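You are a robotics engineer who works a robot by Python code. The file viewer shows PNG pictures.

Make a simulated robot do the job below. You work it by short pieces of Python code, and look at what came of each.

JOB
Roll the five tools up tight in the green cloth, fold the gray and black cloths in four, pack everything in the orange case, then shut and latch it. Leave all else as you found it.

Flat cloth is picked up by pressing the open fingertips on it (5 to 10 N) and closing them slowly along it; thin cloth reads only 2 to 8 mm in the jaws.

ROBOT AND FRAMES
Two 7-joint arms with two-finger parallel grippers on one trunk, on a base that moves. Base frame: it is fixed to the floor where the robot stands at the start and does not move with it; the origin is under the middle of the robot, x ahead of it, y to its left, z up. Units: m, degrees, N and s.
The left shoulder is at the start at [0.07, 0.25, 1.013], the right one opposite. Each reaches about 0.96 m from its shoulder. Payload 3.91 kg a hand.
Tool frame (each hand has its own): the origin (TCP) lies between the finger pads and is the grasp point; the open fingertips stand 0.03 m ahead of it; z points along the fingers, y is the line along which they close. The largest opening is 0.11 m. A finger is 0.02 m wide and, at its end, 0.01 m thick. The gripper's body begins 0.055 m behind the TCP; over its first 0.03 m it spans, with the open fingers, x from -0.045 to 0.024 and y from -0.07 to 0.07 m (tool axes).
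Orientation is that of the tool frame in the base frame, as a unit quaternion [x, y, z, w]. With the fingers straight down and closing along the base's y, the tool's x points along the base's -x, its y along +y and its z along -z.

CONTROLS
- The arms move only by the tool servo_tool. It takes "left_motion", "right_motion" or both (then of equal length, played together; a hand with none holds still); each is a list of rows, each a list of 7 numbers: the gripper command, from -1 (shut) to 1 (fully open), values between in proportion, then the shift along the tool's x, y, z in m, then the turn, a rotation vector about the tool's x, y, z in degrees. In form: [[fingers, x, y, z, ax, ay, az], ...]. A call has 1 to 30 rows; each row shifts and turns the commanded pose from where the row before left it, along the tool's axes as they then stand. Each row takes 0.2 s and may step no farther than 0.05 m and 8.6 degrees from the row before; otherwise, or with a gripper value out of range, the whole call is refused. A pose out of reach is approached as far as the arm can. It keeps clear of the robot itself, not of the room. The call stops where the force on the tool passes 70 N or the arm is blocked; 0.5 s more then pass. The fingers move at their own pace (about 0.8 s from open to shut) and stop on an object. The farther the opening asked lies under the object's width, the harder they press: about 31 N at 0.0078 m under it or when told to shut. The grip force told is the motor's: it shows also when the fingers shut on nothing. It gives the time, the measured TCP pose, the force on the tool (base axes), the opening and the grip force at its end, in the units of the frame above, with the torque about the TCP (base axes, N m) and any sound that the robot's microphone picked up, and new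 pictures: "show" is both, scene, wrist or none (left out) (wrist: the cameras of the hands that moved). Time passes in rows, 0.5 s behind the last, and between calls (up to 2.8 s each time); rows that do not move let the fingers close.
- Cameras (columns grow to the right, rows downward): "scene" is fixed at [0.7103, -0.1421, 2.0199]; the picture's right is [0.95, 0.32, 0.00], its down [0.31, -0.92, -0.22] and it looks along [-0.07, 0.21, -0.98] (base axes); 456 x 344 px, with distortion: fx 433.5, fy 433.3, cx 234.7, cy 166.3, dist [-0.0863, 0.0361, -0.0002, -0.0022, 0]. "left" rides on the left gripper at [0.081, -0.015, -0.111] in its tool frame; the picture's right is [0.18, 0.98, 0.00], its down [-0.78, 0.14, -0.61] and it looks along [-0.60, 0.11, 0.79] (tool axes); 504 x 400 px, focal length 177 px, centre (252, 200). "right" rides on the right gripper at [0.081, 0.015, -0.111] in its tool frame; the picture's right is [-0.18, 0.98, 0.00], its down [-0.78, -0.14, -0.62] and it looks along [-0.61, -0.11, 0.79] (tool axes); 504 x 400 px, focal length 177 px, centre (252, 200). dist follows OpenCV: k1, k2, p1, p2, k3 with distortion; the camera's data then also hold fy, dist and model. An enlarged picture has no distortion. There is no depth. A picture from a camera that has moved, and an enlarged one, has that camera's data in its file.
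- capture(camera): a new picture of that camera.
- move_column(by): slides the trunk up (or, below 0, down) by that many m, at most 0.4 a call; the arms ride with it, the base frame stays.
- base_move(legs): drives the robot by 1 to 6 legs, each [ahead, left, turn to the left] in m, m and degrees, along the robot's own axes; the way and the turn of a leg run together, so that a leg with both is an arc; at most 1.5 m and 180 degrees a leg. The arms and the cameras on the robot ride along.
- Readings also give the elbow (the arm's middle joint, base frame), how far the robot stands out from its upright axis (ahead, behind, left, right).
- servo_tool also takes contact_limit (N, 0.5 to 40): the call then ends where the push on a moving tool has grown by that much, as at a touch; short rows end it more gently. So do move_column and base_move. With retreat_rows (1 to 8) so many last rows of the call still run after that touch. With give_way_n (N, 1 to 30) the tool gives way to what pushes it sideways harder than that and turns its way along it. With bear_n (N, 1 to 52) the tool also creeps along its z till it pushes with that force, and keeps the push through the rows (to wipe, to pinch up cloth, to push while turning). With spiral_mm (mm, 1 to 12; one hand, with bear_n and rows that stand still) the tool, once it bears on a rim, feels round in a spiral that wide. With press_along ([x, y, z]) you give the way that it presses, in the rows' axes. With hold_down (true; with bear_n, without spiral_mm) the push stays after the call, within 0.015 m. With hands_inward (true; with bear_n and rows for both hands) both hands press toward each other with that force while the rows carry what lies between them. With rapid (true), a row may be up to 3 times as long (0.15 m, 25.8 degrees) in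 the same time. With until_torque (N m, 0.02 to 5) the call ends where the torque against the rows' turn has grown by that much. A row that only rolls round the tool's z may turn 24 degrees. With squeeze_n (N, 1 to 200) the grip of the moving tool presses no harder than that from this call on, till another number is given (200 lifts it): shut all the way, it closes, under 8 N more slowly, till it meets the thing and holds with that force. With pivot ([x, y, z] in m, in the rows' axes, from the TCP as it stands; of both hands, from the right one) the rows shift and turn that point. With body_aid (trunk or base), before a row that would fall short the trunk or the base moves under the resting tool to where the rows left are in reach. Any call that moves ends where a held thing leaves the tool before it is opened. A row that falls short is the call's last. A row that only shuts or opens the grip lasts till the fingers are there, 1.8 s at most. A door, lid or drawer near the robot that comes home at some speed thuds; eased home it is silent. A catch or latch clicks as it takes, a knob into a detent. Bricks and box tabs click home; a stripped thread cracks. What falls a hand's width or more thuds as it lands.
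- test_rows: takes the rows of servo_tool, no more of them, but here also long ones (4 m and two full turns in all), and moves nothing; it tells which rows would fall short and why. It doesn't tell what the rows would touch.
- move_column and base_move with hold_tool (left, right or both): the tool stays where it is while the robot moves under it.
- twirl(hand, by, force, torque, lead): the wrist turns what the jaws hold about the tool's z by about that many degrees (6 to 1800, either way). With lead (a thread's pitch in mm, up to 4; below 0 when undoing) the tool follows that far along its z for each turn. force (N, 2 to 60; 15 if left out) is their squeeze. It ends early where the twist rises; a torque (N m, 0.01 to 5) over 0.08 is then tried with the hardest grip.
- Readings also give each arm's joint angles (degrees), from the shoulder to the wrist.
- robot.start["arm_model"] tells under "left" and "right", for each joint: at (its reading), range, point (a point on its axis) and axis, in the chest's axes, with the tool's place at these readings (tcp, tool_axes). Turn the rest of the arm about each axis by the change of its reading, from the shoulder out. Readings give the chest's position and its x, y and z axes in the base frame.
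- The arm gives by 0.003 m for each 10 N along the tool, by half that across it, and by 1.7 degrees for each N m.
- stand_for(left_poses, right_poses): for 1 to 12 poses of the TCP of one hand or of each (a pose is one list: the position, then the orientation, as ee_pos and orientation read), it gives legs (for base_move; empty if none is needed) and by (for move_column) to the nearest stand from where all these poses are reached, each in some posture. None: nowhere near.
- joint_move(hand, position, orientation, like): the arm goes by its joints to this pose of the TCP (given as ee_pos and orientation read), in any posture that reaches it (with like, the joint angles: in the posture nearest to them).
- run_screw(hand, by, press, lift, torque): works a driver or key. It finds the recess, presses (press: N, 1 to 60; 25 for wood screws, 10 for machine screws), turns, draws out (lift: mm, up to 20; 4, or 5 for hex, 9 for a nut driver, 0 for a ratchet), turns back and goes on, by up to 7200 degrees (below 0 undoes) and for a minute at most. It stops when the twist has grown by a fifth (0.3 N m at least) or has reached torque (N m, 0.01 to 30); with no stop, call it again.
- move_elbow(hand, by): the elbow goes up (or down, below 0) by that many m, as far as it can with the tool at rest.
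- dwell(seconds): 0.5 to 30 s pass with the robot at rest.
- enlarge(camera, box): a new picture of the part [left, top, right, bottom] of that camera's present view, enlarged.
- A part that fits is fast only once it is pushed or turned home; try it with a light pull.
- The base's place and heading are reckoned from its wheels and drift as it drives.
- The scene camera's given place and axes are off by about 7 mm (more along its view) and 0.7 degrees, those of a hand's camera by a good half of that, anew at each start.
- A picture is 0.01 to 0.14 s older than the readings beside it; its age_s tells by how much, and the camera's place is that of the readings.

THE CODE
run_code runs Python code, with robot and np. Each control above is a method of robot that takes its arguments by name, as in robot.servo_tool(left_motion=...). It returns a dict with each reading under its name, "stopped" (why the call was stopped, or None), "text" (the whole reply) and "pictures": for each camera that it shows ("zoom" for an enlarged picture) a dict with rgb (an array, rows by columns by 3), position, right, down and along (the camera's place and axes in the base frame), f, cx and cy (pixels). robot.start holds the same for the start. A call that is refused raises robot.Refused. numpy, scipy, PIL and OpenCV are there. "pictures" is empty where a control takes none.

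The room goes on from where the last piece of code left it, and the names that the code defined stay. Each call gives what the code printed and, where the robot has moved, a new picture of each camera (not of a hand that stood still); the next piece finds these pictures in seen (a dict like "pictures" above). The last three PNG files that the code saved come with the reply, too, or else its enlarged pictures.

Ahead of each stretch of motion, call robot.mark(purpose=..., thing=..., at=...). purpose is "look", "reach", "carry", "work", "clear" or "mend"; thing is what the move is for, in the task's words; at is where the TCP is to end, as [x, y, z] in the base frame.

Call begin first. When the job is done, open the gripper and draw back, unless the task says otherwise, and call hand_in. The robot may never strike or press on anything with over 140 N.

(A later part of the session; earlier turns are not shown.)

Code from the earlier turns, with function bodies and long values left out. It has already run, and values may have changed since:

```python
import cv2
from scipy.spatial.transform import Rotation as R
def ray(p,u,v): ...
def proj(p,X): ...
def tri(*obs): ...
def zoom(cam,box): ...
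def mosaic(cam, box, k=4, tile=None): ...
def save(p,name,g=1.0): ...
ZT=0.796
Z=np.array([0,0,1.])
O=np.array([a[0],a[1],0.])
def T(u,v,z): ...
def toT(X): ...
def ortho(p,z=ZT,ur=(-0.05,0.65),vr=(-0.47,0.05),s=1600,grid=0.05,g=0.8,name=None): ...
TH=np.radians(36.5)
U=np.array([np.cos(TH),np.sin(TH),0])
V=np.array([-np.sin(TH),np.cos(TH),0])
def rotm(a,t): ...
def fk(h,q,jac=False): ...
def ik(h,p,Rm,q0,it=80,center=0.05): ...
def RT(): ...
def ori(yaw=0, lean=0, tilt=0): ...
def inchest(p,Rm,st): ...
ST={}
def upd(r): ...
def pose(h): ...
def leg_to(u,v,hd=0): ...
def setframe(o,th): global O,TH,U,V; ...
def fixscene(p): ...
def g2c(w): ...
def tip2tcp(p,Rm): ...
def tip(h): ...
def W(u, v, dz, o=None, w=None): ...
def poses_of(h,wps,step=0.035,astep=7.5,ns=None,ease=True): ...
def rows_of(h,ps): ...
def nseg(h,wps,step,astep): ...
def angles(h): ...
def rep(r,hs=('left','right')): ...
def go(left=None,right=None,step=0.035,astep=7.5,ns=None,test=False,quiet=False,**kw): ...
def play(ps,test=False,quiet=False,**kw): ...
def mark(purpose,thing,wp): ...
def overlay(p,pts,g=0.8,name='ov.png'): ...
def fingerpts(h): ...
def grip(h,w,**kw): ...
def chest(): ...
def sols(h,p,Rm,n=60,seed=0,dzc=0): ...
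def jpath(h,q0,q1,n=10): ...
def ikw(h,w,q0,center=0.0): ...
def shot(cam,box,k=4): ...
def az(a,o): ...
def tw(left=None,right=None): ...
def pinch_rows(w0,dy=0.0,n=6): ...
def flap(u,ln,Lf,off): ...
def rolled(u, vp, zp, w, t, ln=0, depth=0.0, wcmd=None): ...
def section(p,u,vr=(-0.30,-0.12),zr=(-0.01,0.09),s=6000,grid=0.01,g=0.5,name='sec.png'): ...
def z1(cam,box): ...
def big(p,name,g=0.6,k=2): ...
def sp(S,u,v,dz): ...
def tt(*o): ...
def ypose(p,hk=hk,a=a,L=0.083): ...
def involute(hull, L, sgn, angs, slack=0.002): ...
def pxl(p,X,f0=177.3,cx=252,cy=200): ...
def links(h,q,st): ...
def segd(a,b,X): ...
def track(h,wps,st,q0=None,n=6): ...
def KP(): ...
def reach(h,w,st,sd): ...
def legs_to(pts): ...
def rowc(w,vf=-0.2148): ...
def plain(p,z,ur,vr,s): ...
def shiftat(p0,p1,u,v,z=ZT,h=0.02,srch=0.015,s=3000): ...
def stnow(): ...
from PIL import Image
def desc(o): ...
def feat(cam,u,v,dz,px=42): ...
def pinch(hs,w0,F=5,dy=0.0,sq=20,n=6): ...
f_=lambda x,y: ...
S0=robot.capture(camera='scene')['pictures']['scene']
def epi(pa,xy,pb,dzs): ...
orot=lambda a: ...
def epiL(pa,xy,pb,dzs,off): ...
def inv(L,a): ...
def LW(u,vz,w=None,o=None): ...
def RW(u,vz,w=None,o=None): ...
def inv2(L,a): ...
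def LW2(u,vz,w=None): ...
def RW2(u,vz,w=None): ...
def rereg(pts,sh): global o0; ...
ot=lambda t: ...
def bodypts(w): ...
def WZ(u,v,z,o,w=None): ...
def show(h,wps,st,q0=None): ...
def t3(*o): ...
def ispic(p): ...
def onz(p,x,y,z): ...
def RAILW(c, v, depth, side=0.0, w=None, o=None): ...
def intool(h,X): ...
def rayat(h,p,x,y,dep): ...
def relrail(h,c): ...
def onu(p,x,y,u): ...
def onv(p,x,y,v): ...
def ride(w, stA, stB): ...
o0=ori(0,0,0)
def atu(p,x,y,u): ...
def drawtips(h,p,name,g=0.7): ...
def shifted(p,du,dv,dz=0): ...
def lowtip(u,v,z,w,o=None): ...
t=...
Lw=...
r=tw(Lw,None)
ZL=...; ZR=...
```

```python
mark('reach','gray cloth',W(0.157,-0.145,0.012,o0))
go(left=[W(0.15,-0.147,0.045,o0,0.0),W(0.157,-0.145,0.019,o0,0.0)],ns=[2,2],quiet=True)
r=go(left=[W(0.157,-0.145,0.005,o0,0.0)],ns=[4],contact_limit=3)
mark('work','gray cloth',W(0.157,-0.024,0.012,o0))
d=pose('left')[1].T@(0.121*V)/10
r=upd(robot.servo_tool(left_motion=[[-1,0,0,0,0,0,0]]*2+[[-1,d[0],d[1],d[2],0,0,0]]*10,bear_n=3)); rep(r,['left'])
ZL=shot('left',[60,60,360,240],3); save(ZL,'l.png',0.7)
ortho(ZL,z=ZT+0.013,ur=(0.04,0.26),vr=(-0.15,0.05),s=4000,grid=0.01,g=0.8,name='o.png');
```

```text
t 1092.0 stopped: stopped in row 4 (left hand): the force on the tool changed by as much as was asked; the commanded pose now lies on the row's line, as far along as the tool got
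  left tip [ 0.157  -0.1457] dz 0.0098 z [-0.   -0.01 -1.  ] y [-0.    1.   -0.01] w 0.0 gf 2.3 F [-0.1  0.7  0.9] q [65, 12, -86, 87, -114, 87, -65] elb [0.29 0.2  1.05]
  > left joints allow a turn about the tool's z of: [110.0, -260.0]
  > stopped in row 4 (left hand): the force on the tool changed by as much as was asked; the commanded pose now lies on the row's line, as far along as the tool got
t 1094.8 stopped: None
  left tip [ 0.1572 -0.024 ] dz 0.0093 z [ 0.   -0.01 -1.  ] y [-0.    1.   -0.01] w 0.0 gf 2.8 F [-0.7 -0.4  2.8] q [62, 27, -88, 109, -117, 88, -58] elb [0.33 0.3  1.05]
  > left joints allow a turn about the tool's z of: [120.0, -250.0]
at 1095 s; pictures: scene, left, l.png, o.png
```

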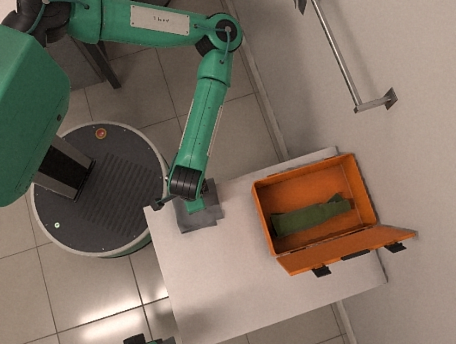

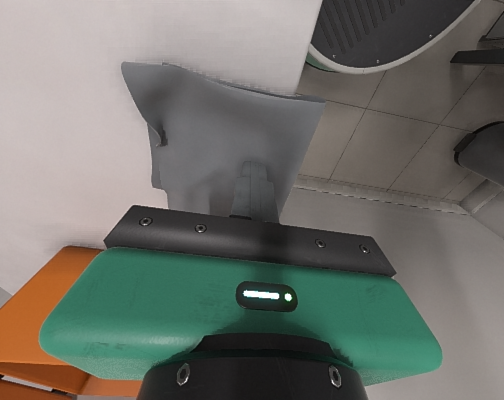

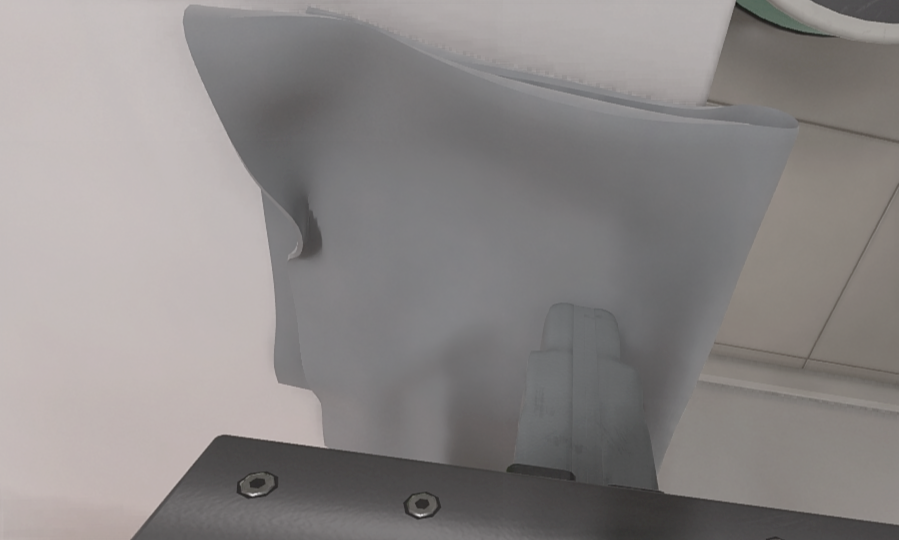

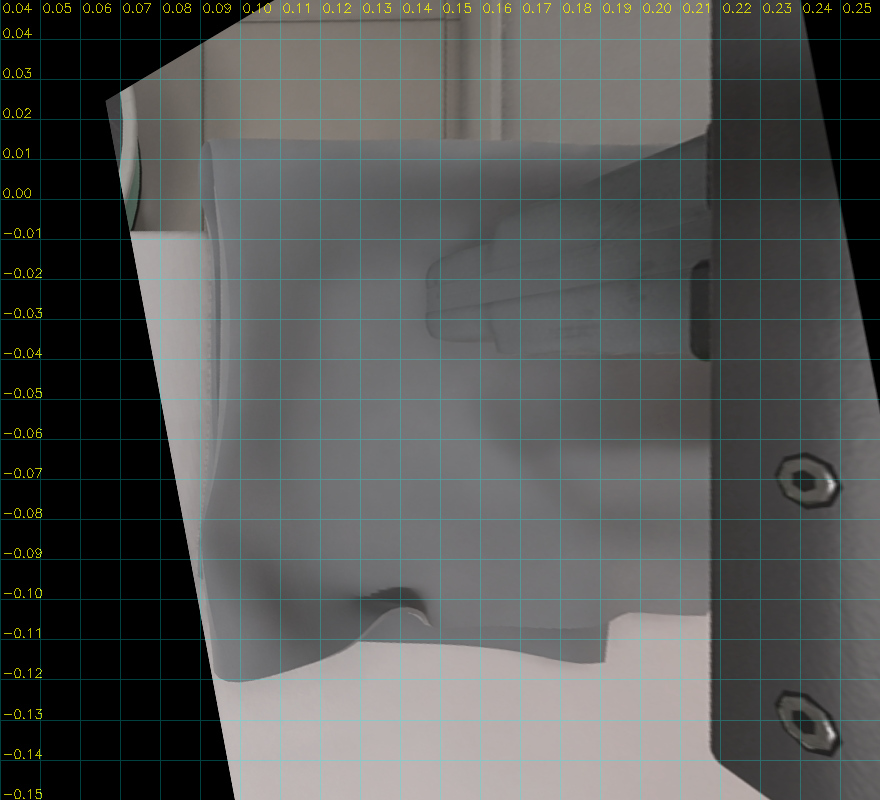

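```python
oE=ori(0,0,-65)
Lw=[W(0.157,-0.02,0.035,ori(0,0,-4),0.006),W(0.159,0.022,0.048,ori(0,0,-30),0.03),W(0.16,0.04,0.022,ori(0,0,-56),0.042),lowtip(0.16,0.032,-0.012,0.042),lowtip(0.16,0.003,-0.019,0.042)]
r=tw(Lw,None)
if 'every row' in r['text']:
    mark('reach','gray cloth',Lw[-1]); go(left=Lw,ns=[2,4,4,2,3])
    Zl=z1('left',[200,85,330,225]); save(Zl,'l.png',0.7)
    section(Zl,0.16,vr=(-0.05,0.07),zr=(-0.05,0.05),g=0.7,name='sec.png')
```

```text
every row is in reach
t 1099.0 stopped: None
  left tip [ 0.1593 -0.0063] dz -0.0009 z [-0.   -0.9  -0.43] y [-0.    0.43 -0.9 ] w 0.042 gf 0.0 F [-0.1  0.7  0.2] q [5, 44, -48, 121, -159, 24, -78] elb [0.18 0.56 0.92]
  > left joints allow a turn about the tool's z of: [100.0, -200.0]
at 1099 s; pictures: scene, left, l.png, sec.png
```

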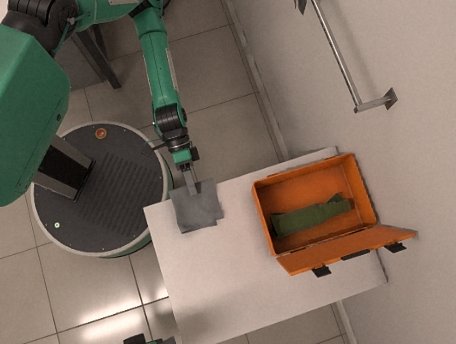

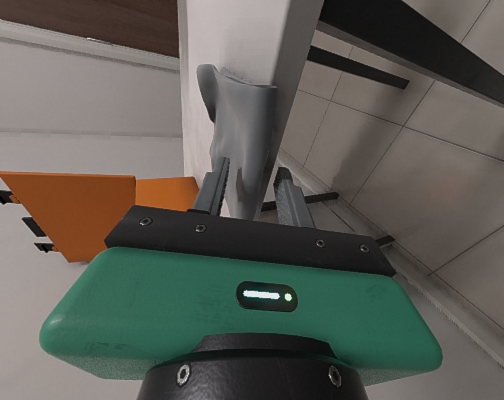

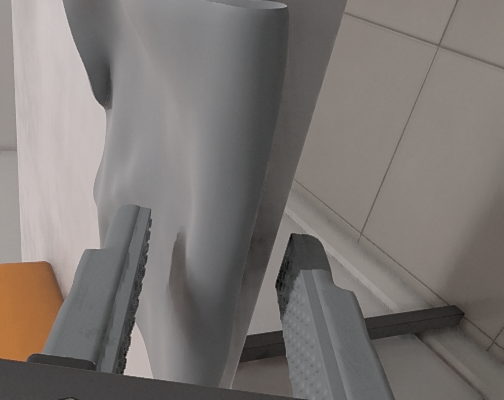

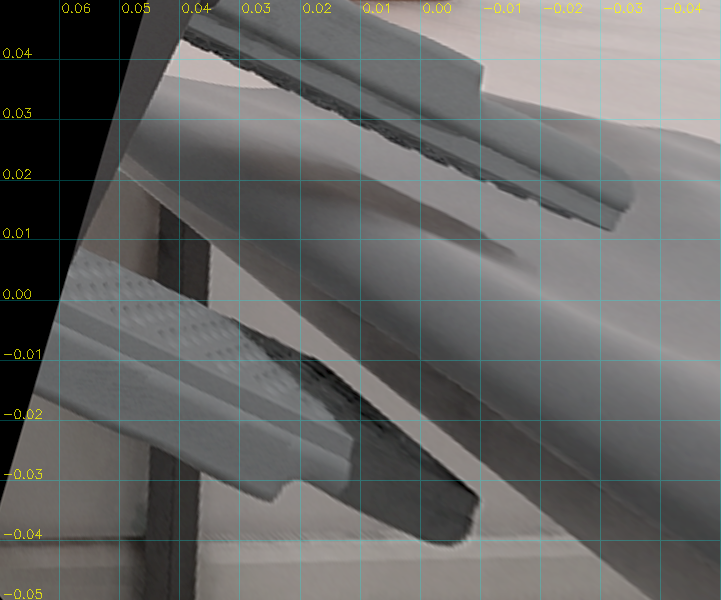

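```python
Lw=[lowtip(0.16,0.003,-0.008,0.026),lowtip(0.16,0.002,0.0,0.014),lowtip(0.16,0.001,0.004,0.0)]
go(left=Lw,ns=[2,2,2],squeeze_n=15,quiet=True); grip('left',0.0,squeeze_n=15)
Cw=[W(0.16,-0.018,0.05,ori(0,0,-47)),W(0.165,-0.045,0.125,ori(0,0,-22)),W(0.19,-0.07,0.215,ori(0,0,-5)),W(0.25,-0.085,0.258,o0),W(0.375,-0.09,0.258,ori(-1.5,0,0)),W(0.389,-0.088,0.20,ori(-1.5,0,0))]
Dw=[W(0.389,-0.07,0.14,ori(-1.5,0,0)),W(0.389,-0.085,0.11,ori(-1.5,0,2)),W(0.389,-0.12,0.086,ori(-1.5,0,5)),W(0.389,-0.15,0.068,ori(-1.5,0,8)),W(0.389,-0.165,0.058,ori(-1.5,0,8))]
r=tw(Cw+Dw,None); show('left',Cw+Dw,stnow())
if 'every row' in r['text'] and ST['left_gripper_width']>0.002:
    mark('carry','gray cloth',Dw[-1]); go(left=Cw,ns=[3,4,3,2,4,3])
    ZL=shot('left',[100,40,400,240],3); save(ZL,'l.png',0.6)
    x,y=proj(S0,T(0.38,-0.12,ZT+0.1))[0]
    save(z1('scene',[x-60,y-45,x+60,y+45]),'s.png',0.6)
```

```text
t 1101.1 stopped: None
  left tip [0.1599 0.0008] dz 0.0036 z [-0.   -0.91 -0.42] y [ 0.    0.42 -0.91] w 0.0075 gf 15.0 F [0.  0.5 1.1] q [-1, 41, -42, 122, -151, 26, -90] elb [0.15 0.57 0.9 ]
  > left joints allow a turn about the tool's z of: [100.0, -180.0]
every row is in reach
   left ([18, 40, -49, 128, -149, 59, -77], np.float64(0.0), [0.22, 0.5, 0.92], [0.16, 0.14, 1.0], np.float64(0.426))
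   left ([68, 36, -81, 123, -120, 78, -55], np.float64(0.0), [0.36, 0.35, 1.09], [0.16, 0.04, 1.12], np.float64(0.349))
   left ([96, 27, -95, 108, -88, 82, -59], np.float64(0.0), [0.36, 0.28, 1.25], [0.19, -0.05, 1.23], np.float64(0.287))
   left ([102, 26, -98, 96, -79, 87, -70], np.float64(0.0), [0.36, 0.27, 1.29], [0.25, -0.08, 1.27], np.float64(0.264))
   left ([100, 27, -98, 79, -80, 89, -91], np.float64(0.0), [0.36, 0.28, 1.28], [0.38, -0.09, 1.27], np.float64(0.256))
   left ([95, 28, -98, 78, -85, 86, -92], np.float64(0.0), [0.37, 0.28, 1.24], [0.39, -0.09, 1.22], np.float64(0.225))
   left ([89, 30, -98, 80, -89, 82, -91], np.float64(0.0), [0.37, 0.3, 1.21], [0.39, -0.07, 1.16], np.float64(0.222))
   left ([87, 27, -99, 75, -90, 82, -92], np.float64(0.0), [0.36, 0.27, 1.19], [0.39, -0.09, 1.13], np.float64(0.194))
   left ([85, 19, -100, 64, -90, 83, -96], np.float64(0.0), [0.34, 0.22, 1.18], [0.39, -0.14, 1.1], np.float64(0.144))
   left ([83, 11, -100, 52, -90, 85, -100], np.float64(0.0), [0.32, 0.17, 1.16], [0.39, -0.18, 1.08], np.float64(0.1))
   left ([82, 8, -99, 46, -90, 85, -102], np.float64(0.0), [0.3, 0.16, 1.15], [0.39, -0.2, 1.07], np.float64(0.084))
t 1105.5 stopped: None
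  left tip [ 0.3893 -0.0873] dz 0.1993 z [ 0.  0. -1.] y [0.02 1.   0.  ] w 0.0033 gf 15.8 F [-0.6  0.6 -0.1] q [85, 28, -82, 79, -96, 95, -91] elb [0.36 0.28 1.19]
  > left joints allow a turn about the tool's z of: [80.0, -270.0]
at 1106 s; pictures: scene, left, l.png, s.png
```

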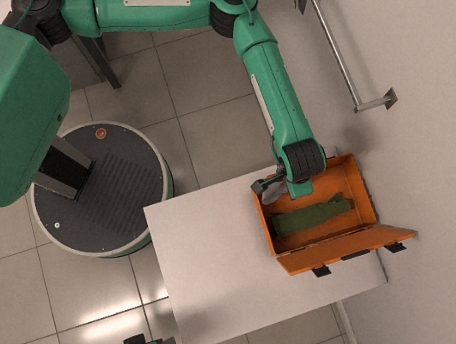

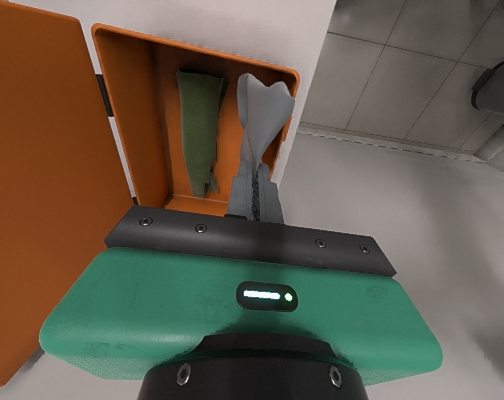

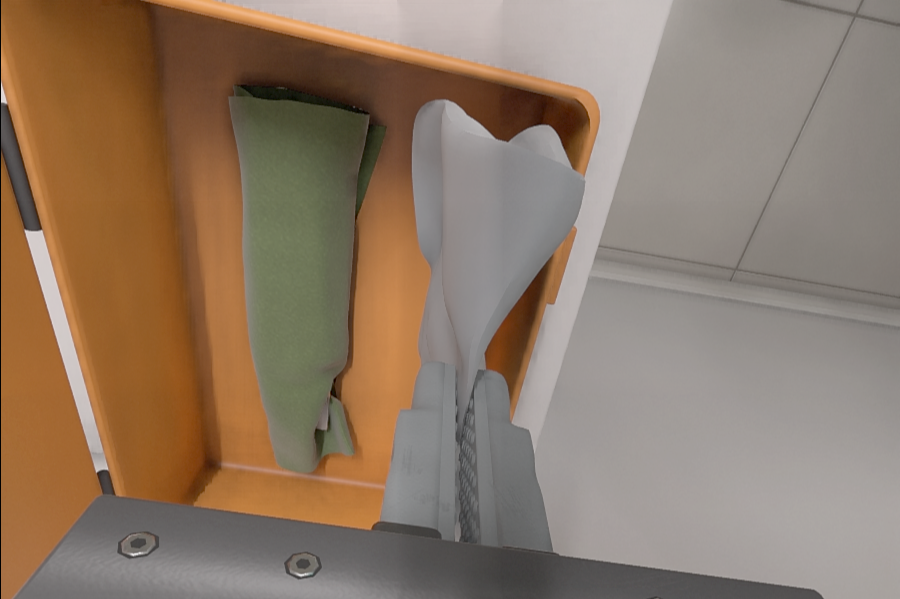

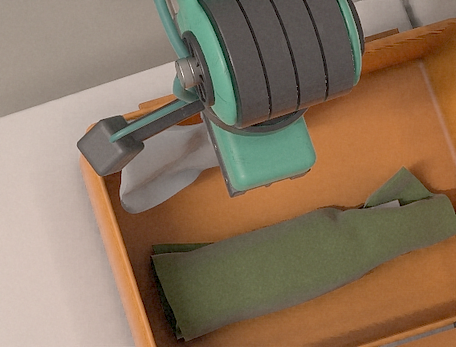

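```python
oc=lambda t: ori(-1.5,0,t)
Dw=[W(0.39,-0.076,0.135,oc(0)),W(0.39,-0.088,0.11,oc(2)),W(0.39,-0.122,0.087,oc(5)),W(0.39,-0.15,0.07,oc(7)),W(0.39,-0.165,0.06,oc(7))]
go(left=Dw,ns=[3,2,2,2,2])
ZL=shot('left',[130,20,430,240],3); save(ZL,'l.png',0.5)
```

```text
t 1108.7 stopped: None
  left tip [ 0.3887 -0.1661] dz 0.0612 z [ 0.    0.12 -0.99] y [0.03 0.99 0.12] w 0.0033 gf 15.9 F [-0.3  0.4 -0.2] q [78, 9, -88, 49, -101, 89, -101] elb [0.31 0.17 1.13]
  > left joints allow a turn about the tool's z of: [70.0, -280.0]
at 1109 s; pictures: scene, left, l.png
```

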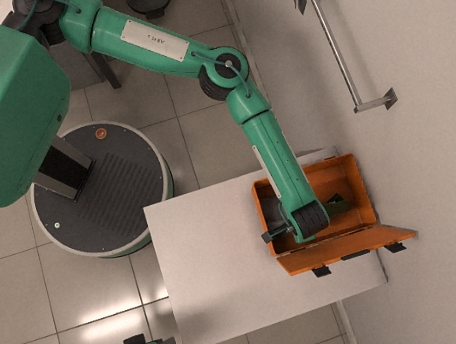

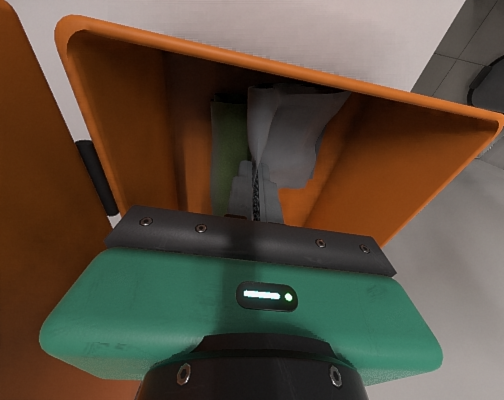

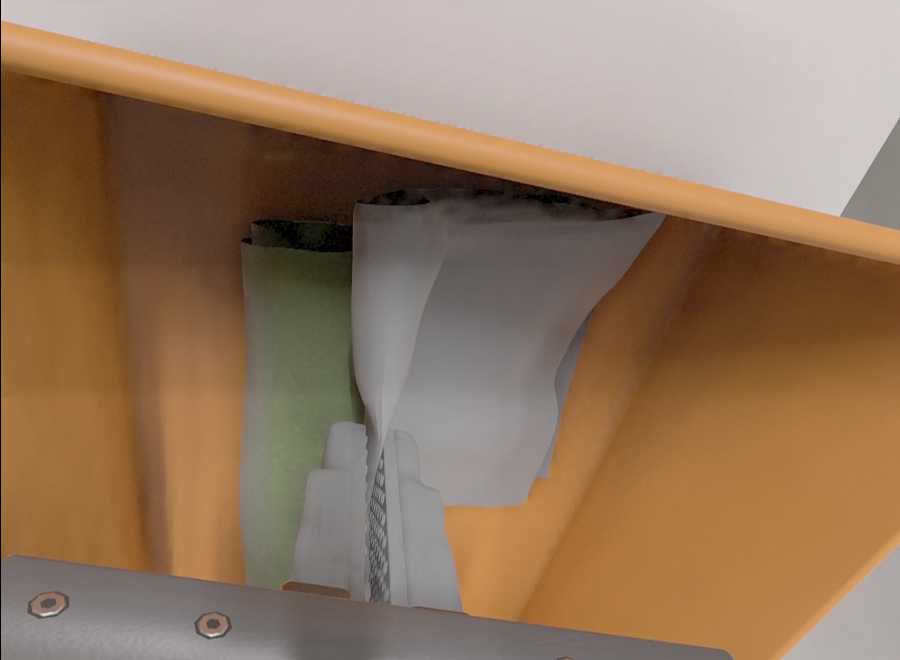

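```python
Lw=[W(0.389,-0.168,0.058,oc(5),0.018),W(0.389,-0.181,0.062,oc(-4),0.018),W(0.389,-0.182,0.09,oc(-4),0.018),W(0.385,-0.15,0.17,oc(0),0.03)]
mark('clear','gray cloth',Lw[-1]); go(left=Lw,ns=[3,2,2,3])
ZL=shot('left',[130,20,430,240],3); save(ZL,'l.png',0.5)
ortho(ZL,z=ZT+0.028,ur=(0.29,0.60),vr=(-0.27,-0.03),s=3000,grid=0.02,g=0.5,name='o.png');
```

```text
t 1111.7 stopped: None
  left tip [ 0.3857 -0.1498] dz 0.1701 z [-0.01 -0.   -1.  ] y [ 0.03  1.   -0.  ] w 0.0297 gf 0.1 F [-0.2  0.3  0. ] q [84, 19, -83, 66, -97, 92, -95] elb [0.34 0.22 1.18]
  > left joints allow a turn about the tool's z of: [70.0, -270.0]
at 1112 s; pictures: scene, left, l.png, o.png
```

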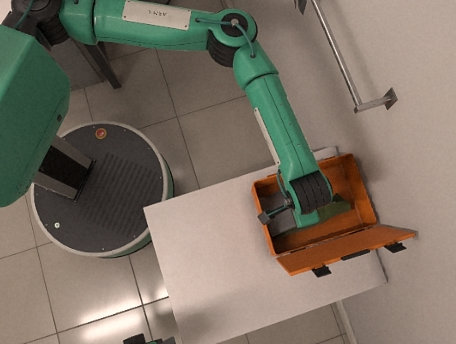

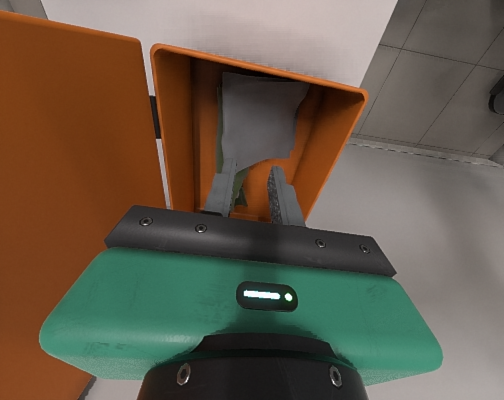

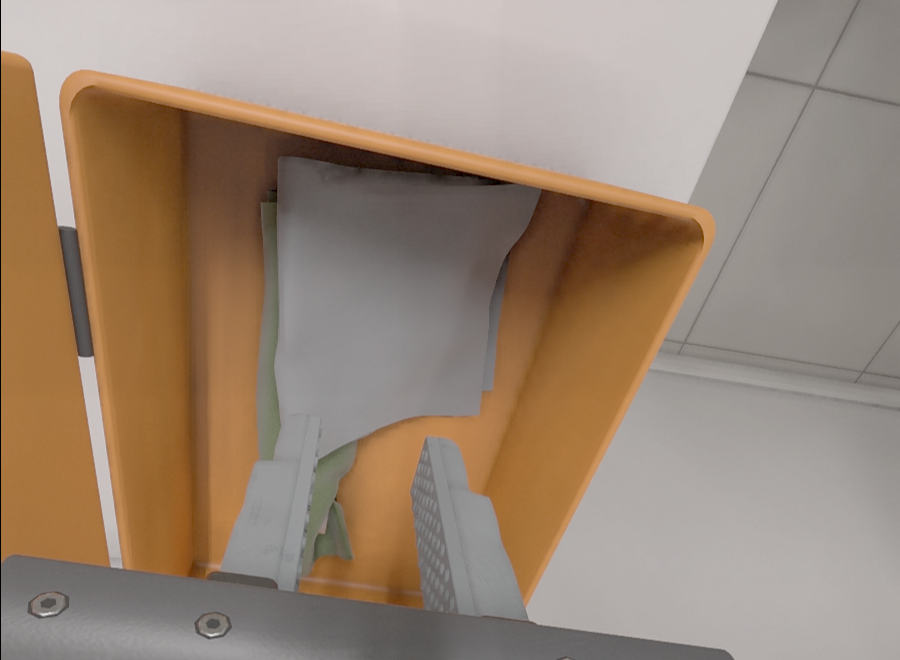

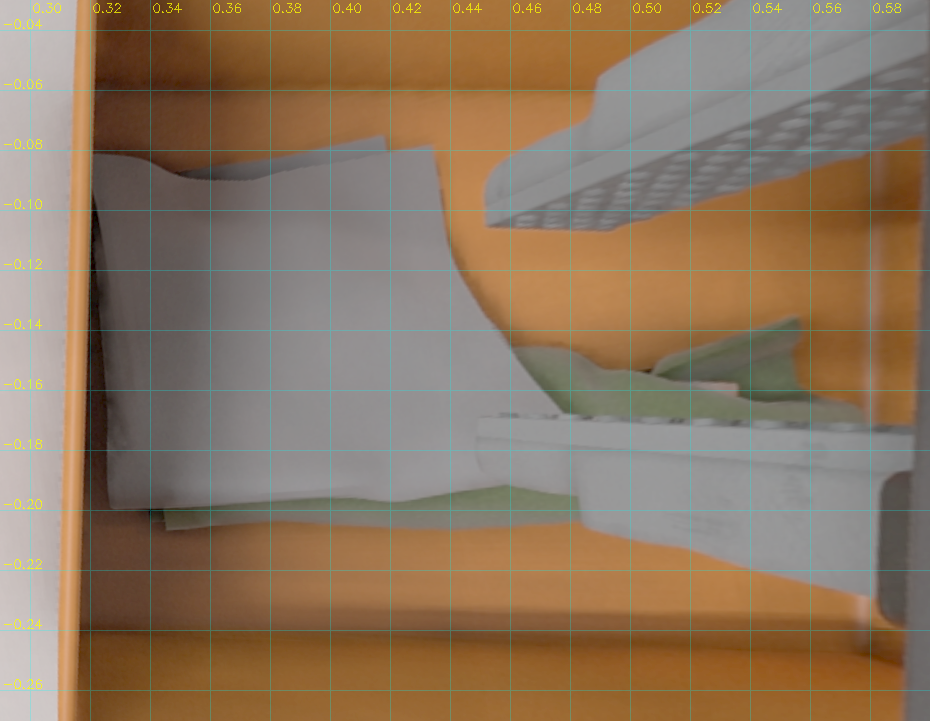

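```python
stA=stnow(); print(stA)
oT=ori(90,25,0); oT2=ori(90,17,0)
for hd in (0,6,12):
    stC=(stA[0],stA[1],hd,stA[3]); print(hd)
    mR=WZ(0.34,0.30,1.16,oT,0.04); mL=WZ(0.34,0.54,1.16,oT,0.04)
    cR=ride(mR,stA,stC); cL=ride(mL,stA,stC); print(toT(cR[0]).round(3),toT(cL[0]).round(3))
    qR=show('right',[cR],stA); qL=show('left',[W(0.38,-0.08,0.27,ori(20,10,0)),cL],stA)
    show('right',[WZ(0.47,0.305,1.28,oT),WZ(0.545,0.305,1.195,oT),WZ(0.50,0.305,1.30,oT2)],stC,qR)
    show('left',[WZ(0.47,0.55,1.28,oT),WZ(0.545,0.55,1.195,oT),WZ(0.50,0.55,1.30,oT2)],stC,qL)
```

```text
(np.float64(-0.2332), np.float64(0.235), np.float64(-40.234429220339365), np.float64(1.2143))
0
[ 0.237 -0.077  1.187] [0.392 0.106 1.187]
   right ([108, 11, -88, 97, 83, -91, -3], np.float64(0.0), [-0.09, -0.28, 1.34], [0.18, -0.03, 1.36], np.float64(0.366))
   left ([102, 29, -98, 86, -89, 90, -64], np.float64(0.0), [0.36, 0.29, 1.29], [0.34, -0.08, 1.28], np.float64(0.269))
   left ([105, 62, -85, 116, -96, 89, -36], np.float64(0.0), [0.35, 0.52, 1.27], [0.33, 0.16, 1.36], np.float64(0.509))
   right ([112, 1, -82, 61, 84, -95, -30], np.float64(0.0), [0.2, -0.0, 1.37], [0.38, 0.3, 1.48], np.float64(0.393))
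   right ([102, -3, -80, 49, 73, -89, -39], np.float64(0.0), [0.22, 0.03, 1.3], [0.45, 0.3, 1.39], np.float64(0.376))
   right ([111, -8, -75, 37, 81, -102, -45], np.float64(0.0), [0.2, 0.06, 1.36], [0.44, 0.3, 1.51], np.float64(0.441))
   left ([115, 45, -88, 82, -90, 92, -53], np.float64(0.0), [0.1, 0.76, 1.34], [0.38, 0.55, 1.48], np.float64(0.914))
   left ([106, 40, -91, 72, -94, 82, -58], np.float64(0.0), [0.14, 0.73, 1.3], [0.45, 0.55, 1.39], np.float64(0.884))
   left ([118, 36, -93, 64, -84, 97, -62], np.float64(0.0), [0.13, 0.71, 1.37], [0.44, 0.55, 1.51], np.float64(0.927))
6
[ 0.202 -0.125  1.187] [0.375 0.041 1.187]
   right ([108, 18, -89, 102, 83, -93, 0], np.float64(0.0), [-0.13, -0.31, 1.34], [0.15, -0.07, 1.36], np.float64(0.363))
   left ([102, 29, -98, 86, -89, 90, -64], np.float64(0.0), [0.36, 0.29, 1.29], [0.34, -0.08, 1.28], np.float64(0.269))
   left ([106, 53, -88, 112, -95, 86, -37], np.float64(0.0), [0.37, 0.46, 1.29], [0.32, 0.1, 1.36], np.float64(0.459))
   right ([112, 10, -84, 69, 85, -96, -26], np.float64(0.0), [0.23, -0.02, 1.37], [0.38, 0.3, 1.48], np.float64(0.38))
   right ([102, 7, -82, 58, 74, -91, -34], np.float64(0.0), [0.25, 0.01, 1.3], [0.45, 0.3, 1.39], np.float64(0.355))
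   right ([111, 3, -79, 49, 85, -103, -38], np.float64(0.0), [0.23, 0.03, 1.36], [0.44, 0.3, 1.51], np.float64(0.415))
   left ([115, 36, -90, 76, -88, 88, -56], np.float64(0.0), [0.09, 0.74, 1.35], [0.38, 0.55, 1.48], np.float64(0.914))
   left ([106, 30, -92, 65, -92, 80, -61], np.float64(0.0), [0.13, 0.71, 1.31], [0.45, 0.55, 1.39], np.float64(0.884))
   left ([116, 27, -93, 57, -82, 95, -65], np.float64(0.0), [0.12, 0.69, 1.38], [0.44, 0.55, 1.51], np.float64(0.927))
12
[ 0.162 -0.168  1.187] [ 0.351 -0.021  1.187]
   right ([109, 25, -90, 107, 84, -94, 3], np.float64(0.0), [-0.17, -0.34, 1.34], [0.11, -0.1, 1.36], np.float64(0.361))
   left ([102, 29, -98, 86, -89, 90, -64], np.float64(0.0), [0.36, 0.29, 1.29], [0.34, -0.08, 1.28], np.float64(0.269))
   left ([107, 45, -89, 107, -94, 83, -39], np.float64(0.0), [0.37, 0.4, 1.3], [0.3, 0.04, 1.36], np.float64(0.412))
   right ([113, 18, -86, 75, 85, -98, -23], np.float64(0.0), [0.25, -0.03, 1.37], [0.38, 0.3, 1.48], np.float64(0.37))
   right ([103, 16, -84, 66, 76, -92, -29], np.float64(0.0), [0.27, -0.01, 1.3], [0.45, 0.3, 1.39], np.float64(0.341))
   right ([112, 13, -82, 58, 87, -103, -33], np.float64(0.0), [0.25, 0.01, 1.37], [0.44, 0.3, 1.51], np.float64(0.399))
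   left ([114, 27, -90, 70, -86, 86, -59], np.float64(0.0), [0.07, 0.73, 1.36], [0.38, 0.55, 1.48], np.float64(0.914))
   left ([106, 20, -92, 57, -90, 79, -65], np.float64(0.0), [0.12, 0.69, 1.32], [0.45, 0.55, 1.39], np.float64(0.884))
   left ([115, 16, -92, 48, -81, 94, -70], np.float64(0.0), [0.11, 0.66, 1.38], [0.44, 0.55, 1.51], np.float64(0.927))
at 1112 s; pictures: none, as the robot has not moved
```

```python
stC=(stA[0],stA[1],6,stA[3])
mR=WZ(0.36,0.29,1.17,oT,0.04); mL=WZ(0.35,0.53,1.17,oT,0.04)
cR=ride(mR,stA,stC); cL=ride(mL,stA,stC)
Lw=[W(0.383,-0.09,0.26,ori(15,8,0),0.035),cL]; Rw=[W(0.08,-0.27,0.27,ori(70,25,0),0.035),cR]
r=tw(Lw,Rw)
if 'every row' in r['text']:
    mark('reach','black cloth',mR)
    go(left=Lw,right=Rw,ns=[4,6])
    r=upd(robot.base_move(legs=[[0,0,float(stC[2]-stA[2])]])); rep(r); print(stnow())
    BR1=shot('right',[0,0,300,240],3); save(BR1,'r.png',0.6)
    BL1=shot('left',[0,0,300,240],3); save(BL1,'l.png',0.6)
```

```text
every row is in reach
t 1114.8 stopped: None
  left tip [0.3843 0.0193] dz 0.3745 z [ 0.29 -0.3  -0.91] y [-0.63  0.66 -0.42] w 0.0387 gf 0.1 F [-0.4  0.3 -0.2] q [94, 49, -70, 110, -100, 96, -38] elb [0.38 0.43 1.24]
  right tip [ 0.2177 -0.1533] dz 0.3744 z [ 0.29 -0.31 -0.9 ] y [-0.62  0.65 -0.43] w 0.0399 gf 0.1 F [ 0.6  0.7 -0.6] q [101, 18, -79, 101, 77, -101, -4] elb [-0.12 -0.32  1.29]
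  > left joints allow a turn about the tool's z of: [130.0, -210.0]
  > right joints allow a turn about the tool's z of: [180.0, -160.0]
t 1117.4 stopped: None
  left tip [0.3645 0.5087] dz 0.3741 z [ 0.42 -0.02 -0.91] y [-0.91  0.04 -0.42] w 0.0387 gf 0.0 F [-0.5  0.1  0. ] q [94, 49, -70, 110, -100, 96, -38] elb [0.07 0.8  1.24]
  right tip [0.3638 0.2689] dz 0.3745 z [ 0.43 -0.02 -0.9 ] y [-0.9   0.04 -0.43] w 0.0399 gf 0.1 F [ 0.1  0.6 -0.4] q [101, 18, -79, 101, 77, -101, -4] elb [ 0.23 -0.09  1.29]
(np.float64(-0.2306), np.float64(0.2401), np.float64(3.465570779660638), np.float64(1.2139))
at 1117 s; pictures: scene, right, left, r.png, l.png
```

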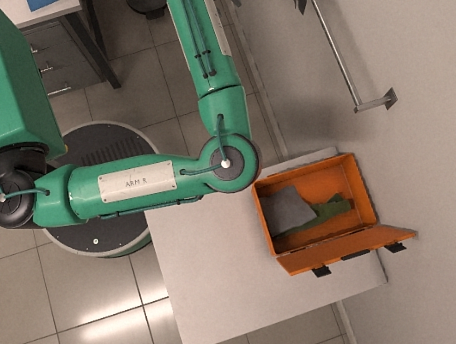

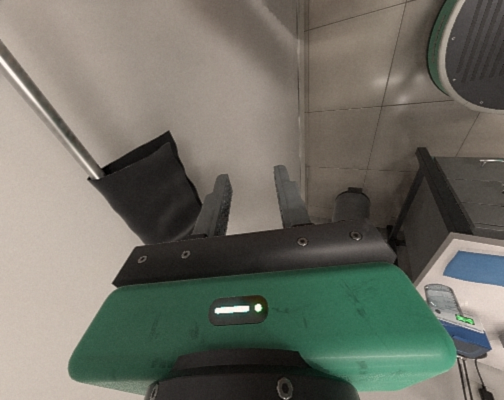

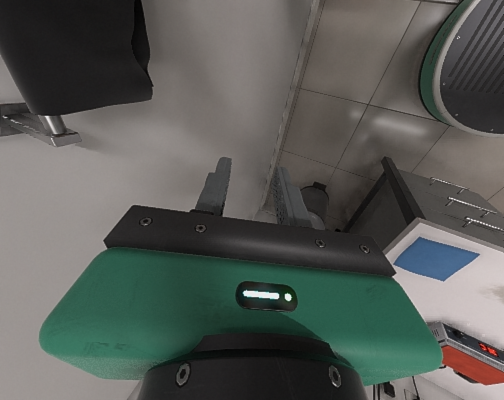

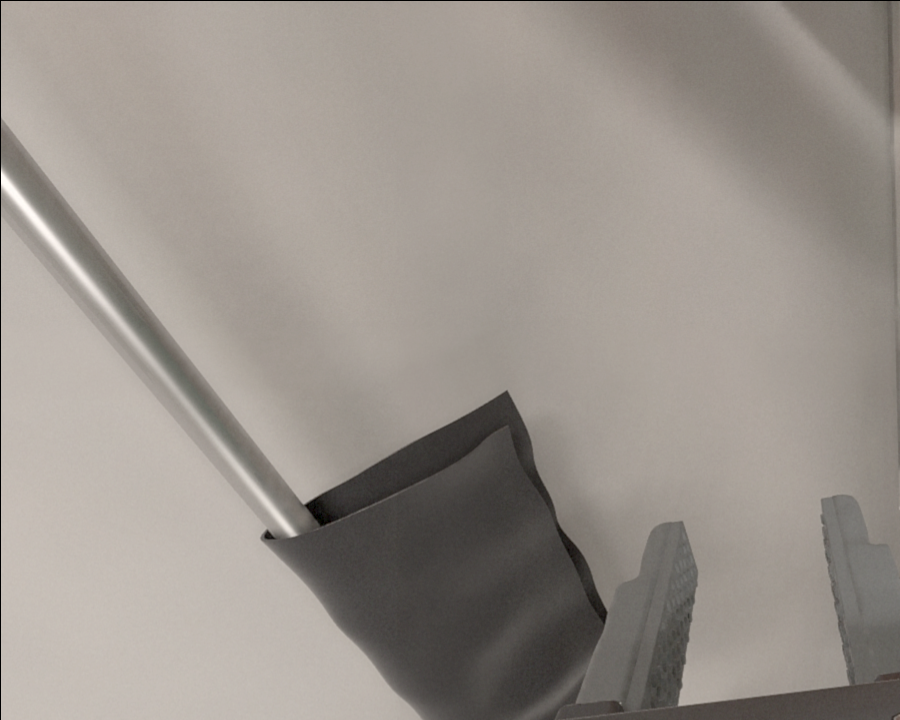

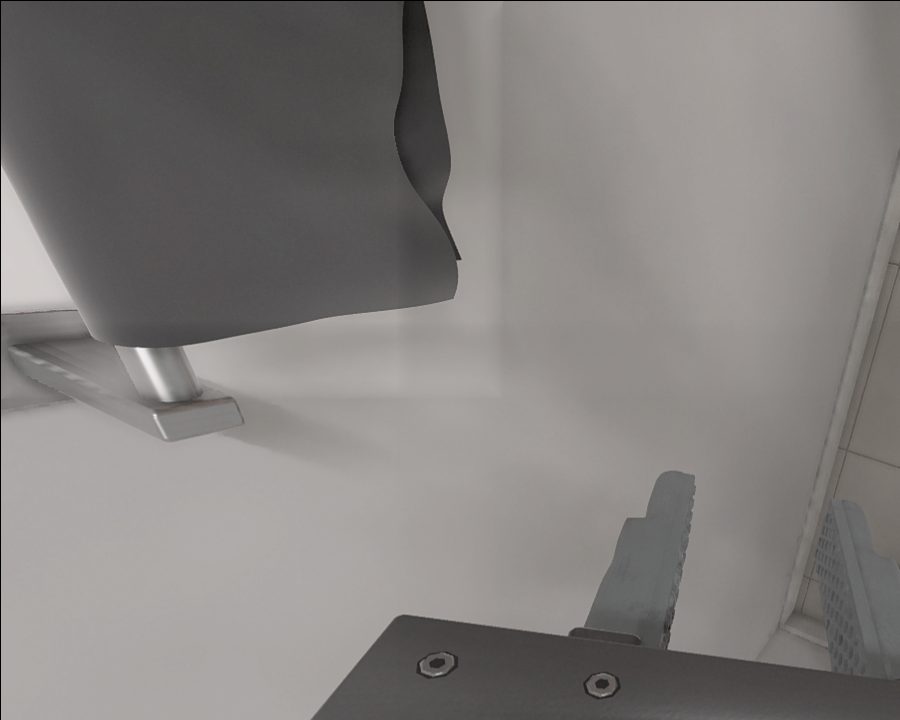

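```python
print('R rail',onz(BR1,3,170,1.2166),onz(BR1,150,347,1.2166),onz(BR1,298,520,1.2166))
print('L rail',onz(BL1,158,360,1.2245),onz(BL1,175,392,1.2245),onz(BL1,158,360,1.218))
# the rail's apparent diameter gives its distance (0.0145 m)
def raildist(p,a,b,D=0.0145):
    d1=ray(p,*a)[1]; d2=ray(p,*b)[1]; ang=np.arccos(d1@d2); o=np.array(p['position']); m=(d1+d2)/np.linalg.norm(d1+d2)
    return toT(o+m*D/2/np.sin(ang/2)).round(4)
print(raildist(BR1,(132,362),(168,332)),raildist(BL1,(128,368),(186,352)))
print('base',onz(BR1,893,300,0.0),onz(BL1,820,500,0.0))
```

```text
R rail [0.5209 0.1447 1.2166] [0.5209 0.1853 1.2166] [0.5176 0.2424 1.2166]
L rail [0.5356 0.4952 1.2245] [0.5353 0.5045 1.2245] [0.5538 0.5007 1.218 ]
[0.5547 0.1843 1.2057] [0.5481 0.4989 1.2201]
base [0.6267 0.4107 0.    ] [0.613  1.1086 0.    ]
at 1117 s; pictures: none, as the robot has not moved
```

```python
def turnframe(deg,c):
    global o0
    C=T(c[0],c[1],0); Rz=R.from_euler('z',deg,degrees=True).as_matrix()
    setframe(C+Rz@(O-C),np.degrees(TH)+deg); o0=ori(0,0,0)
turnframe(-2.3,stnow()[:2]); print(stnow())
oT=ori(90,25,0); oT2=ori(90,17,0)
print(onz(BR1,298,520,1.2166),onz(BL1,158,360,1.2245))
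Rw=[WZ(0.425,0.30,1.255,oT,0.036),WZ(0.495,0.303,1.275,oT,0.034)]
Lw=[WZ(0.42,0.515,1.26,oT,0.036),WZ(0.495,0.505,1.283,oT,0.034)]
r=tw(Lw,Rw)
if 'every row' in r['text']:
    mark('reach','black cloth',Rw[-1]); go(left=Lw,right=Rw,ns=[4,3])
    BR2=z1('right',[205,85,305,175]); save(BR2,'r.png',0.55)
    BL2=z1('left',[205,65,325,175]); save(BL2,'l.png',0.55)
```

```text
(np.float64(-0.2306), np.float64(0.2401), np.float64(5.765570779660635), np.float64(1.2139))
[0.5169 0.2724 1.2166] [0.5248 0.5258 1.2245]
every row is in reach
t 1119.9 stopped: None
  left tip [0.4956 0.5036] dz 0.4864 z [ 0.42 -0.   -0.91] y [-0.91  0.01 -0.42] w 0.0357 gf 0.1 F [-0.6 -0.  -0.2] q [104, 28, -71, 72, -102, 98, -55] elb [0.14 0.7  1.31]
  right tip [0.4953 0.3012] dz 0.4784 z [ 0.42 -0.   -0.91] y [-0.91  0.   -0.42] w 0.0339 gf 0.0 F [ 0.1  0.8 -0.4] q [108, 9, -78, 66, 78, -100, -30] elb [ 0.24 -0.01  1.34]
  > left joints allow a turn about the tool's z of: [110.0, -230.0]
  > right joints allow a turn about the tool's z of: [210.0, -140.0]
at 1120 s; pictures: scene, right, left, r.png, l.png
```

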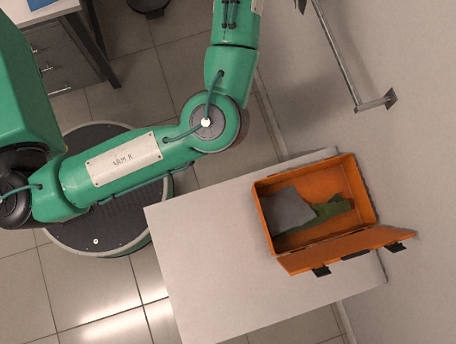

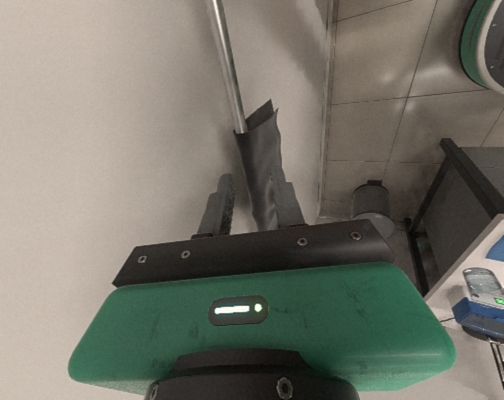

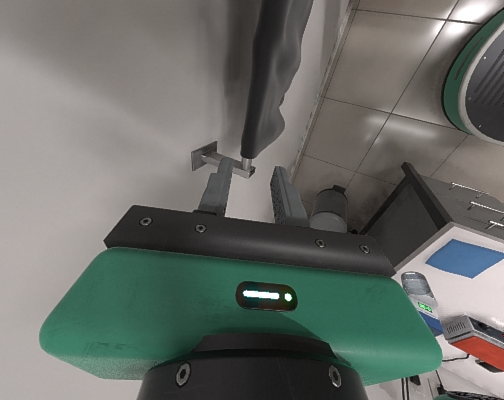

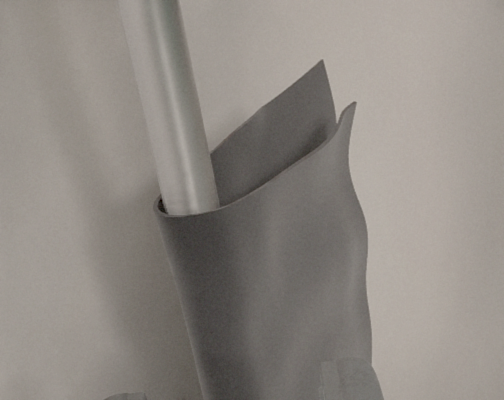

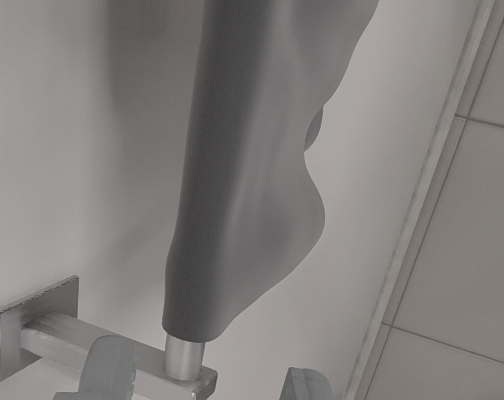

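```python
print('R back',t3((BR1,507,391),(BR2,322,60)),'front',t3((BR1,509,425),(BR2,354,102)))
print('R edge at rail',t3((BR1,262,538),(BR2,156,205)))
def linefit(obs):
    # rail axis along v: intersect planes through the cameras and the rail's image line
    A=[];b=[]
    for p,a,c in obs:
        o,d1=ray(p,*a); d2=ray(p,*c)[1]; n=np.cross(d1,d2); n/=np.linalg.norm(n)
        A.append([n@U,n@Z]); b.append(n@(o-O)); print('  n.v',round(n@V,4))
    return A,b
def railat(obs,v):
    A=[];b=[]
    for p,a,c in obs:
        o,d1=ray(p,*a); d2=ray(p,*c)[1]; n=np.cross(d1,d2); n/=np.linalg.norm(n)
        A.append([n@U,n@Z]); b.append(n@(o-O-v*V))
    return np.linalg.solve(A,b).round(4)
obsR=[(BR1,(3,170),(298,520)),(BR2,(149,5),(190,205))]
print('R rail',railat(obsR,0.2),railat(obsR,0.3))
print('L rail/bracket',t3((BL1,181,402),(BL2,183,378)),t3((BL1,155,412),(BL2,197,394)),t3((BL1,235,399),(BL2,216,370)))
print('L edge',t3((BL1,140,347),(BL2,200,342)))
for u in (0.515,0.525,0.535,0.545): print(u,onu(BL1,454,298,u),onu(BL1,461,260,u),'mid front',onu(BL1,404,5,u),'mid back',onu(BL1,424,5,u))
for xy in [(325,215),(318,240),(300,262),(280,280)]: print(xy,t3((BL1,454,298),(BL2,*xy)))
```

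```text
R back (array([0.5415, 0.2694, 1.0926]), array([0., 0.])) front (array([0.5231, 0.2793, 1.1144]), array([0.0003, 0.0003]))
R edge at rail (array([0.5392, 0.277 , 1.2224]), array([0.001, 0.001]))
R rail [0.5341 1.2128] [0.5377 1.2093]
L rail/bracket (array([0.5243, 0.5394, 1.2246]), array([0.0012, 0.0012])) (array([0.5142, 0.5367, 1.2349]), array([0.0013, 0.0013])) (array([0.516 , 0.5378, 1.2145]), array([0.0006, 0.0006]))
L edge (array([0.5186, 0.5207, 1.2295]), array([0.0011, 0.0011]))
0.515 [0.515  0.5156 1.1288] [0.515  0.5021 1.1226] mid front [0.515  0.4314 1.1303] mid back [0.515  0.4297 1.1228]
0.525 [0.525  0.5187 1.1204] [0.525  0.5045 1.1139] mid front [0.525  0.4304 1.1219] mid back [0.525  0.4287 1.1141]
0.535 [0.535  0.5218 1.112 ] [0.535  0.507  1.1052] mid front [0.535  0.4295 1.1136] mid back [0.535  0.4277 1.1054]
0.545 [0.545  0.525  1.1036] [0.545  0.5095 1.0965] mid front [0.545  0.4286 1.1053] mid back [0.545  0.4267 1.0967]
(325, 215) (array([0.509 , 0.5052, 1.1326]), array([0.0084, 0.0084]))
(318, 240) (array([0.5094, 0.5107, 1.1328]), array([0.0032, 0.0032]))
(300, 262) (array([0.5154, 0.5178, 1.1291]), array([0.0022, 0.0022]))
(280, 280) (array([0.5228, 0.5249, 1.1248]), array([0.0073, 0.0073]))
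at 1120 s; pictures: none, as the robot has not moved
```

```python
print('back bulge',t3((BL1,450,160),(BL2,322,112)),t3((BL1,448,180),(BL2,318,135)),t3((BL1,442,205),(BL2,308,148)))
print('front valley',t3((BL1,395,130),(BL2,304,152)),t3((BL1,402,60),(BL2,324,102)))
BL3=shot('left',[230,0,340,170],5); save(BL3,'l.png',0.5)
# hem lines on vertical planes
def vplane(p,u,vr,zr,s=3000,g=0.5):
    vs=np.arange(vr[0],vr[1],1/s); zs=np.arange(zr[1],zr[0],-1/s); vv,zz=np.meshgrid(vs,zs)
    X=O+u*U+vv[...,None]*V+zz[...,None]*Z
    m=proj(p,X.reshape(-1,3)).reshape(*vv.shape,2).astype(np.float32)
    im=(255*(cv2.remap(p['rgb'],m[...,0],m[...,1],cv2.INTER_CUBIC)/255.)**g).astype(np.uint8); ov=im.copy()
    for v in np.arange(np.ceil(vr[0]/0.02)*0.02,vr[1],0.02):
        x=int((v-vr[0])*s); cv2.line(ov,(x,0),(x,im.shape[0]),(0,255,255),1); cv2.putText(im,'%.2f'%v,(x+2,12),0,0.42,(255,255,0),1)
    for z in np.arange(np.ceil(zr[0]/0.01)*0.01,zr[1],0.01):
        y=int((zr[1]-z)*s); cv2.line(ov,(0,y),(im.shape[1],y),(0,255,255),1); cv2.putText(im,'%.2f'%z,(2,y-2),0,0.42,(255,255,0),1)
    return cv2.addWeighted(im,0.8,ov,0.2,0)
a=vplane(BR1,0.5415,(0.25,0.55),(1.06,1.15)); b=vplane(shifted(BL1,0.0095,0,-0.0095),0.5415,(0.25,0.55),(1.06,1.15))
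Image.fromarray(np.vstack([a,b])).save('o.png')
```

```text
back bulge (array([0.5281, 0.467 , 1.109 ]), array([0.0038, 0.0038])) (array([0.5263, 0.4743, 1.113 ]), array([0.0028, 0.0028])) (array([0.5285, 0.4814, 1.1154]), array([0.0045, 0.0045]))
front valley (array([0.523 , 0.4691, 1.1369]), array([0.0056, 0.0056])) (array([0.5213, 0.4505, 1.131 ]), array([0.0062, 0.0062]))
at 1120 s; pictures: l.png, o.png
```

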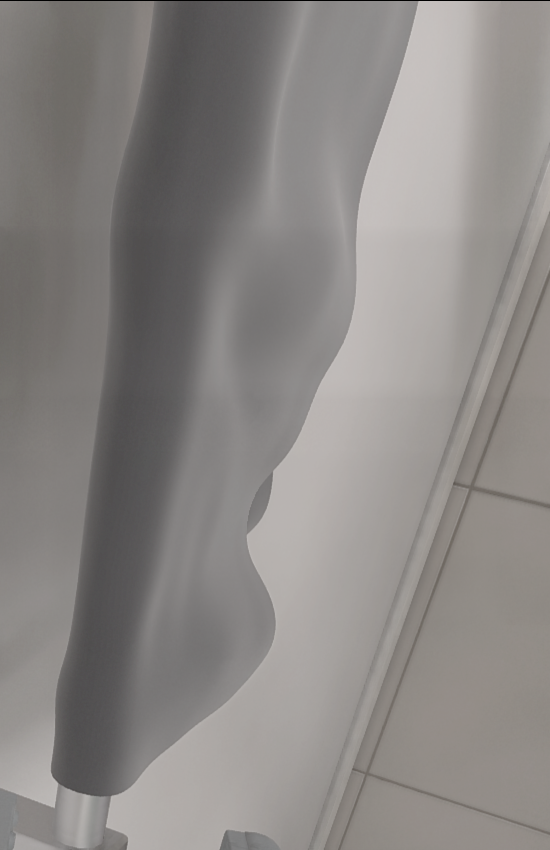

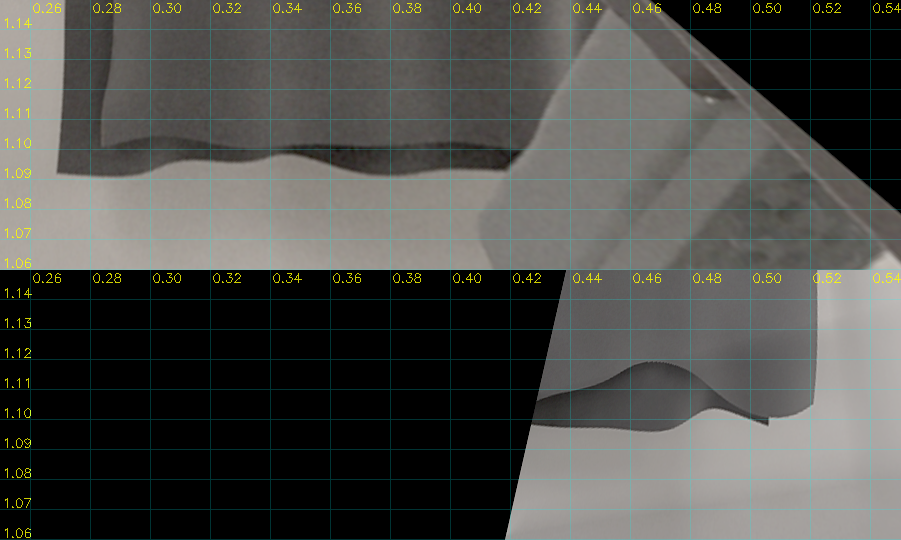

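```python
CR=(0.534,1.215); CL=(0.5255,1.2245); vRb,vLb=0.296,0.502
wr=RAILW(CR,vRb,-0.016,w=0.031); wl=RAILW(CL,vLb,-0.016,w=0.031)
mark('reach','black cloth',wr)
go(left=[wl],right=[wr],ns=[4])
Zr2=z1('right',[205,90,305,190]); save(Zr2,'r.png',0.55)
Zl2=z1('left',[205,115,305,215]); save(Zl2,'l.png',0.55)
```

```text
t 1121.6 stopped: None
  left tip [0.5194 0.502 ] dz 0.4437 z [ 0.42  0.   -0.91] y [-0.91 -0.   -0.42] w 0.0327 gf 0.1 F [-0.7  0.1 -0.1] q [101, 27, -72, 70, -104, 94, -55] elb [0.14 0.7  1.29]
  right tip [0.5278 0.2967] dz 0.4342 z [ 0.43  0.   -0.9 ] y [-0.9  -0.   -0.43] w 0.0309 gf 0.1 F [-0.1  0.7 -0.2] q [104, 9, -79, 63, 74, -95, -32] elb [ 0.25 -0.01  1.32]
  > left joints allow a turn about the tool's z of: [110.0, -230.0]
  > right joints allow a turn about the tool's z of: [210.0, -140.0]
at 1122 s; pictures: scene, right, left, r.png, l.png
```

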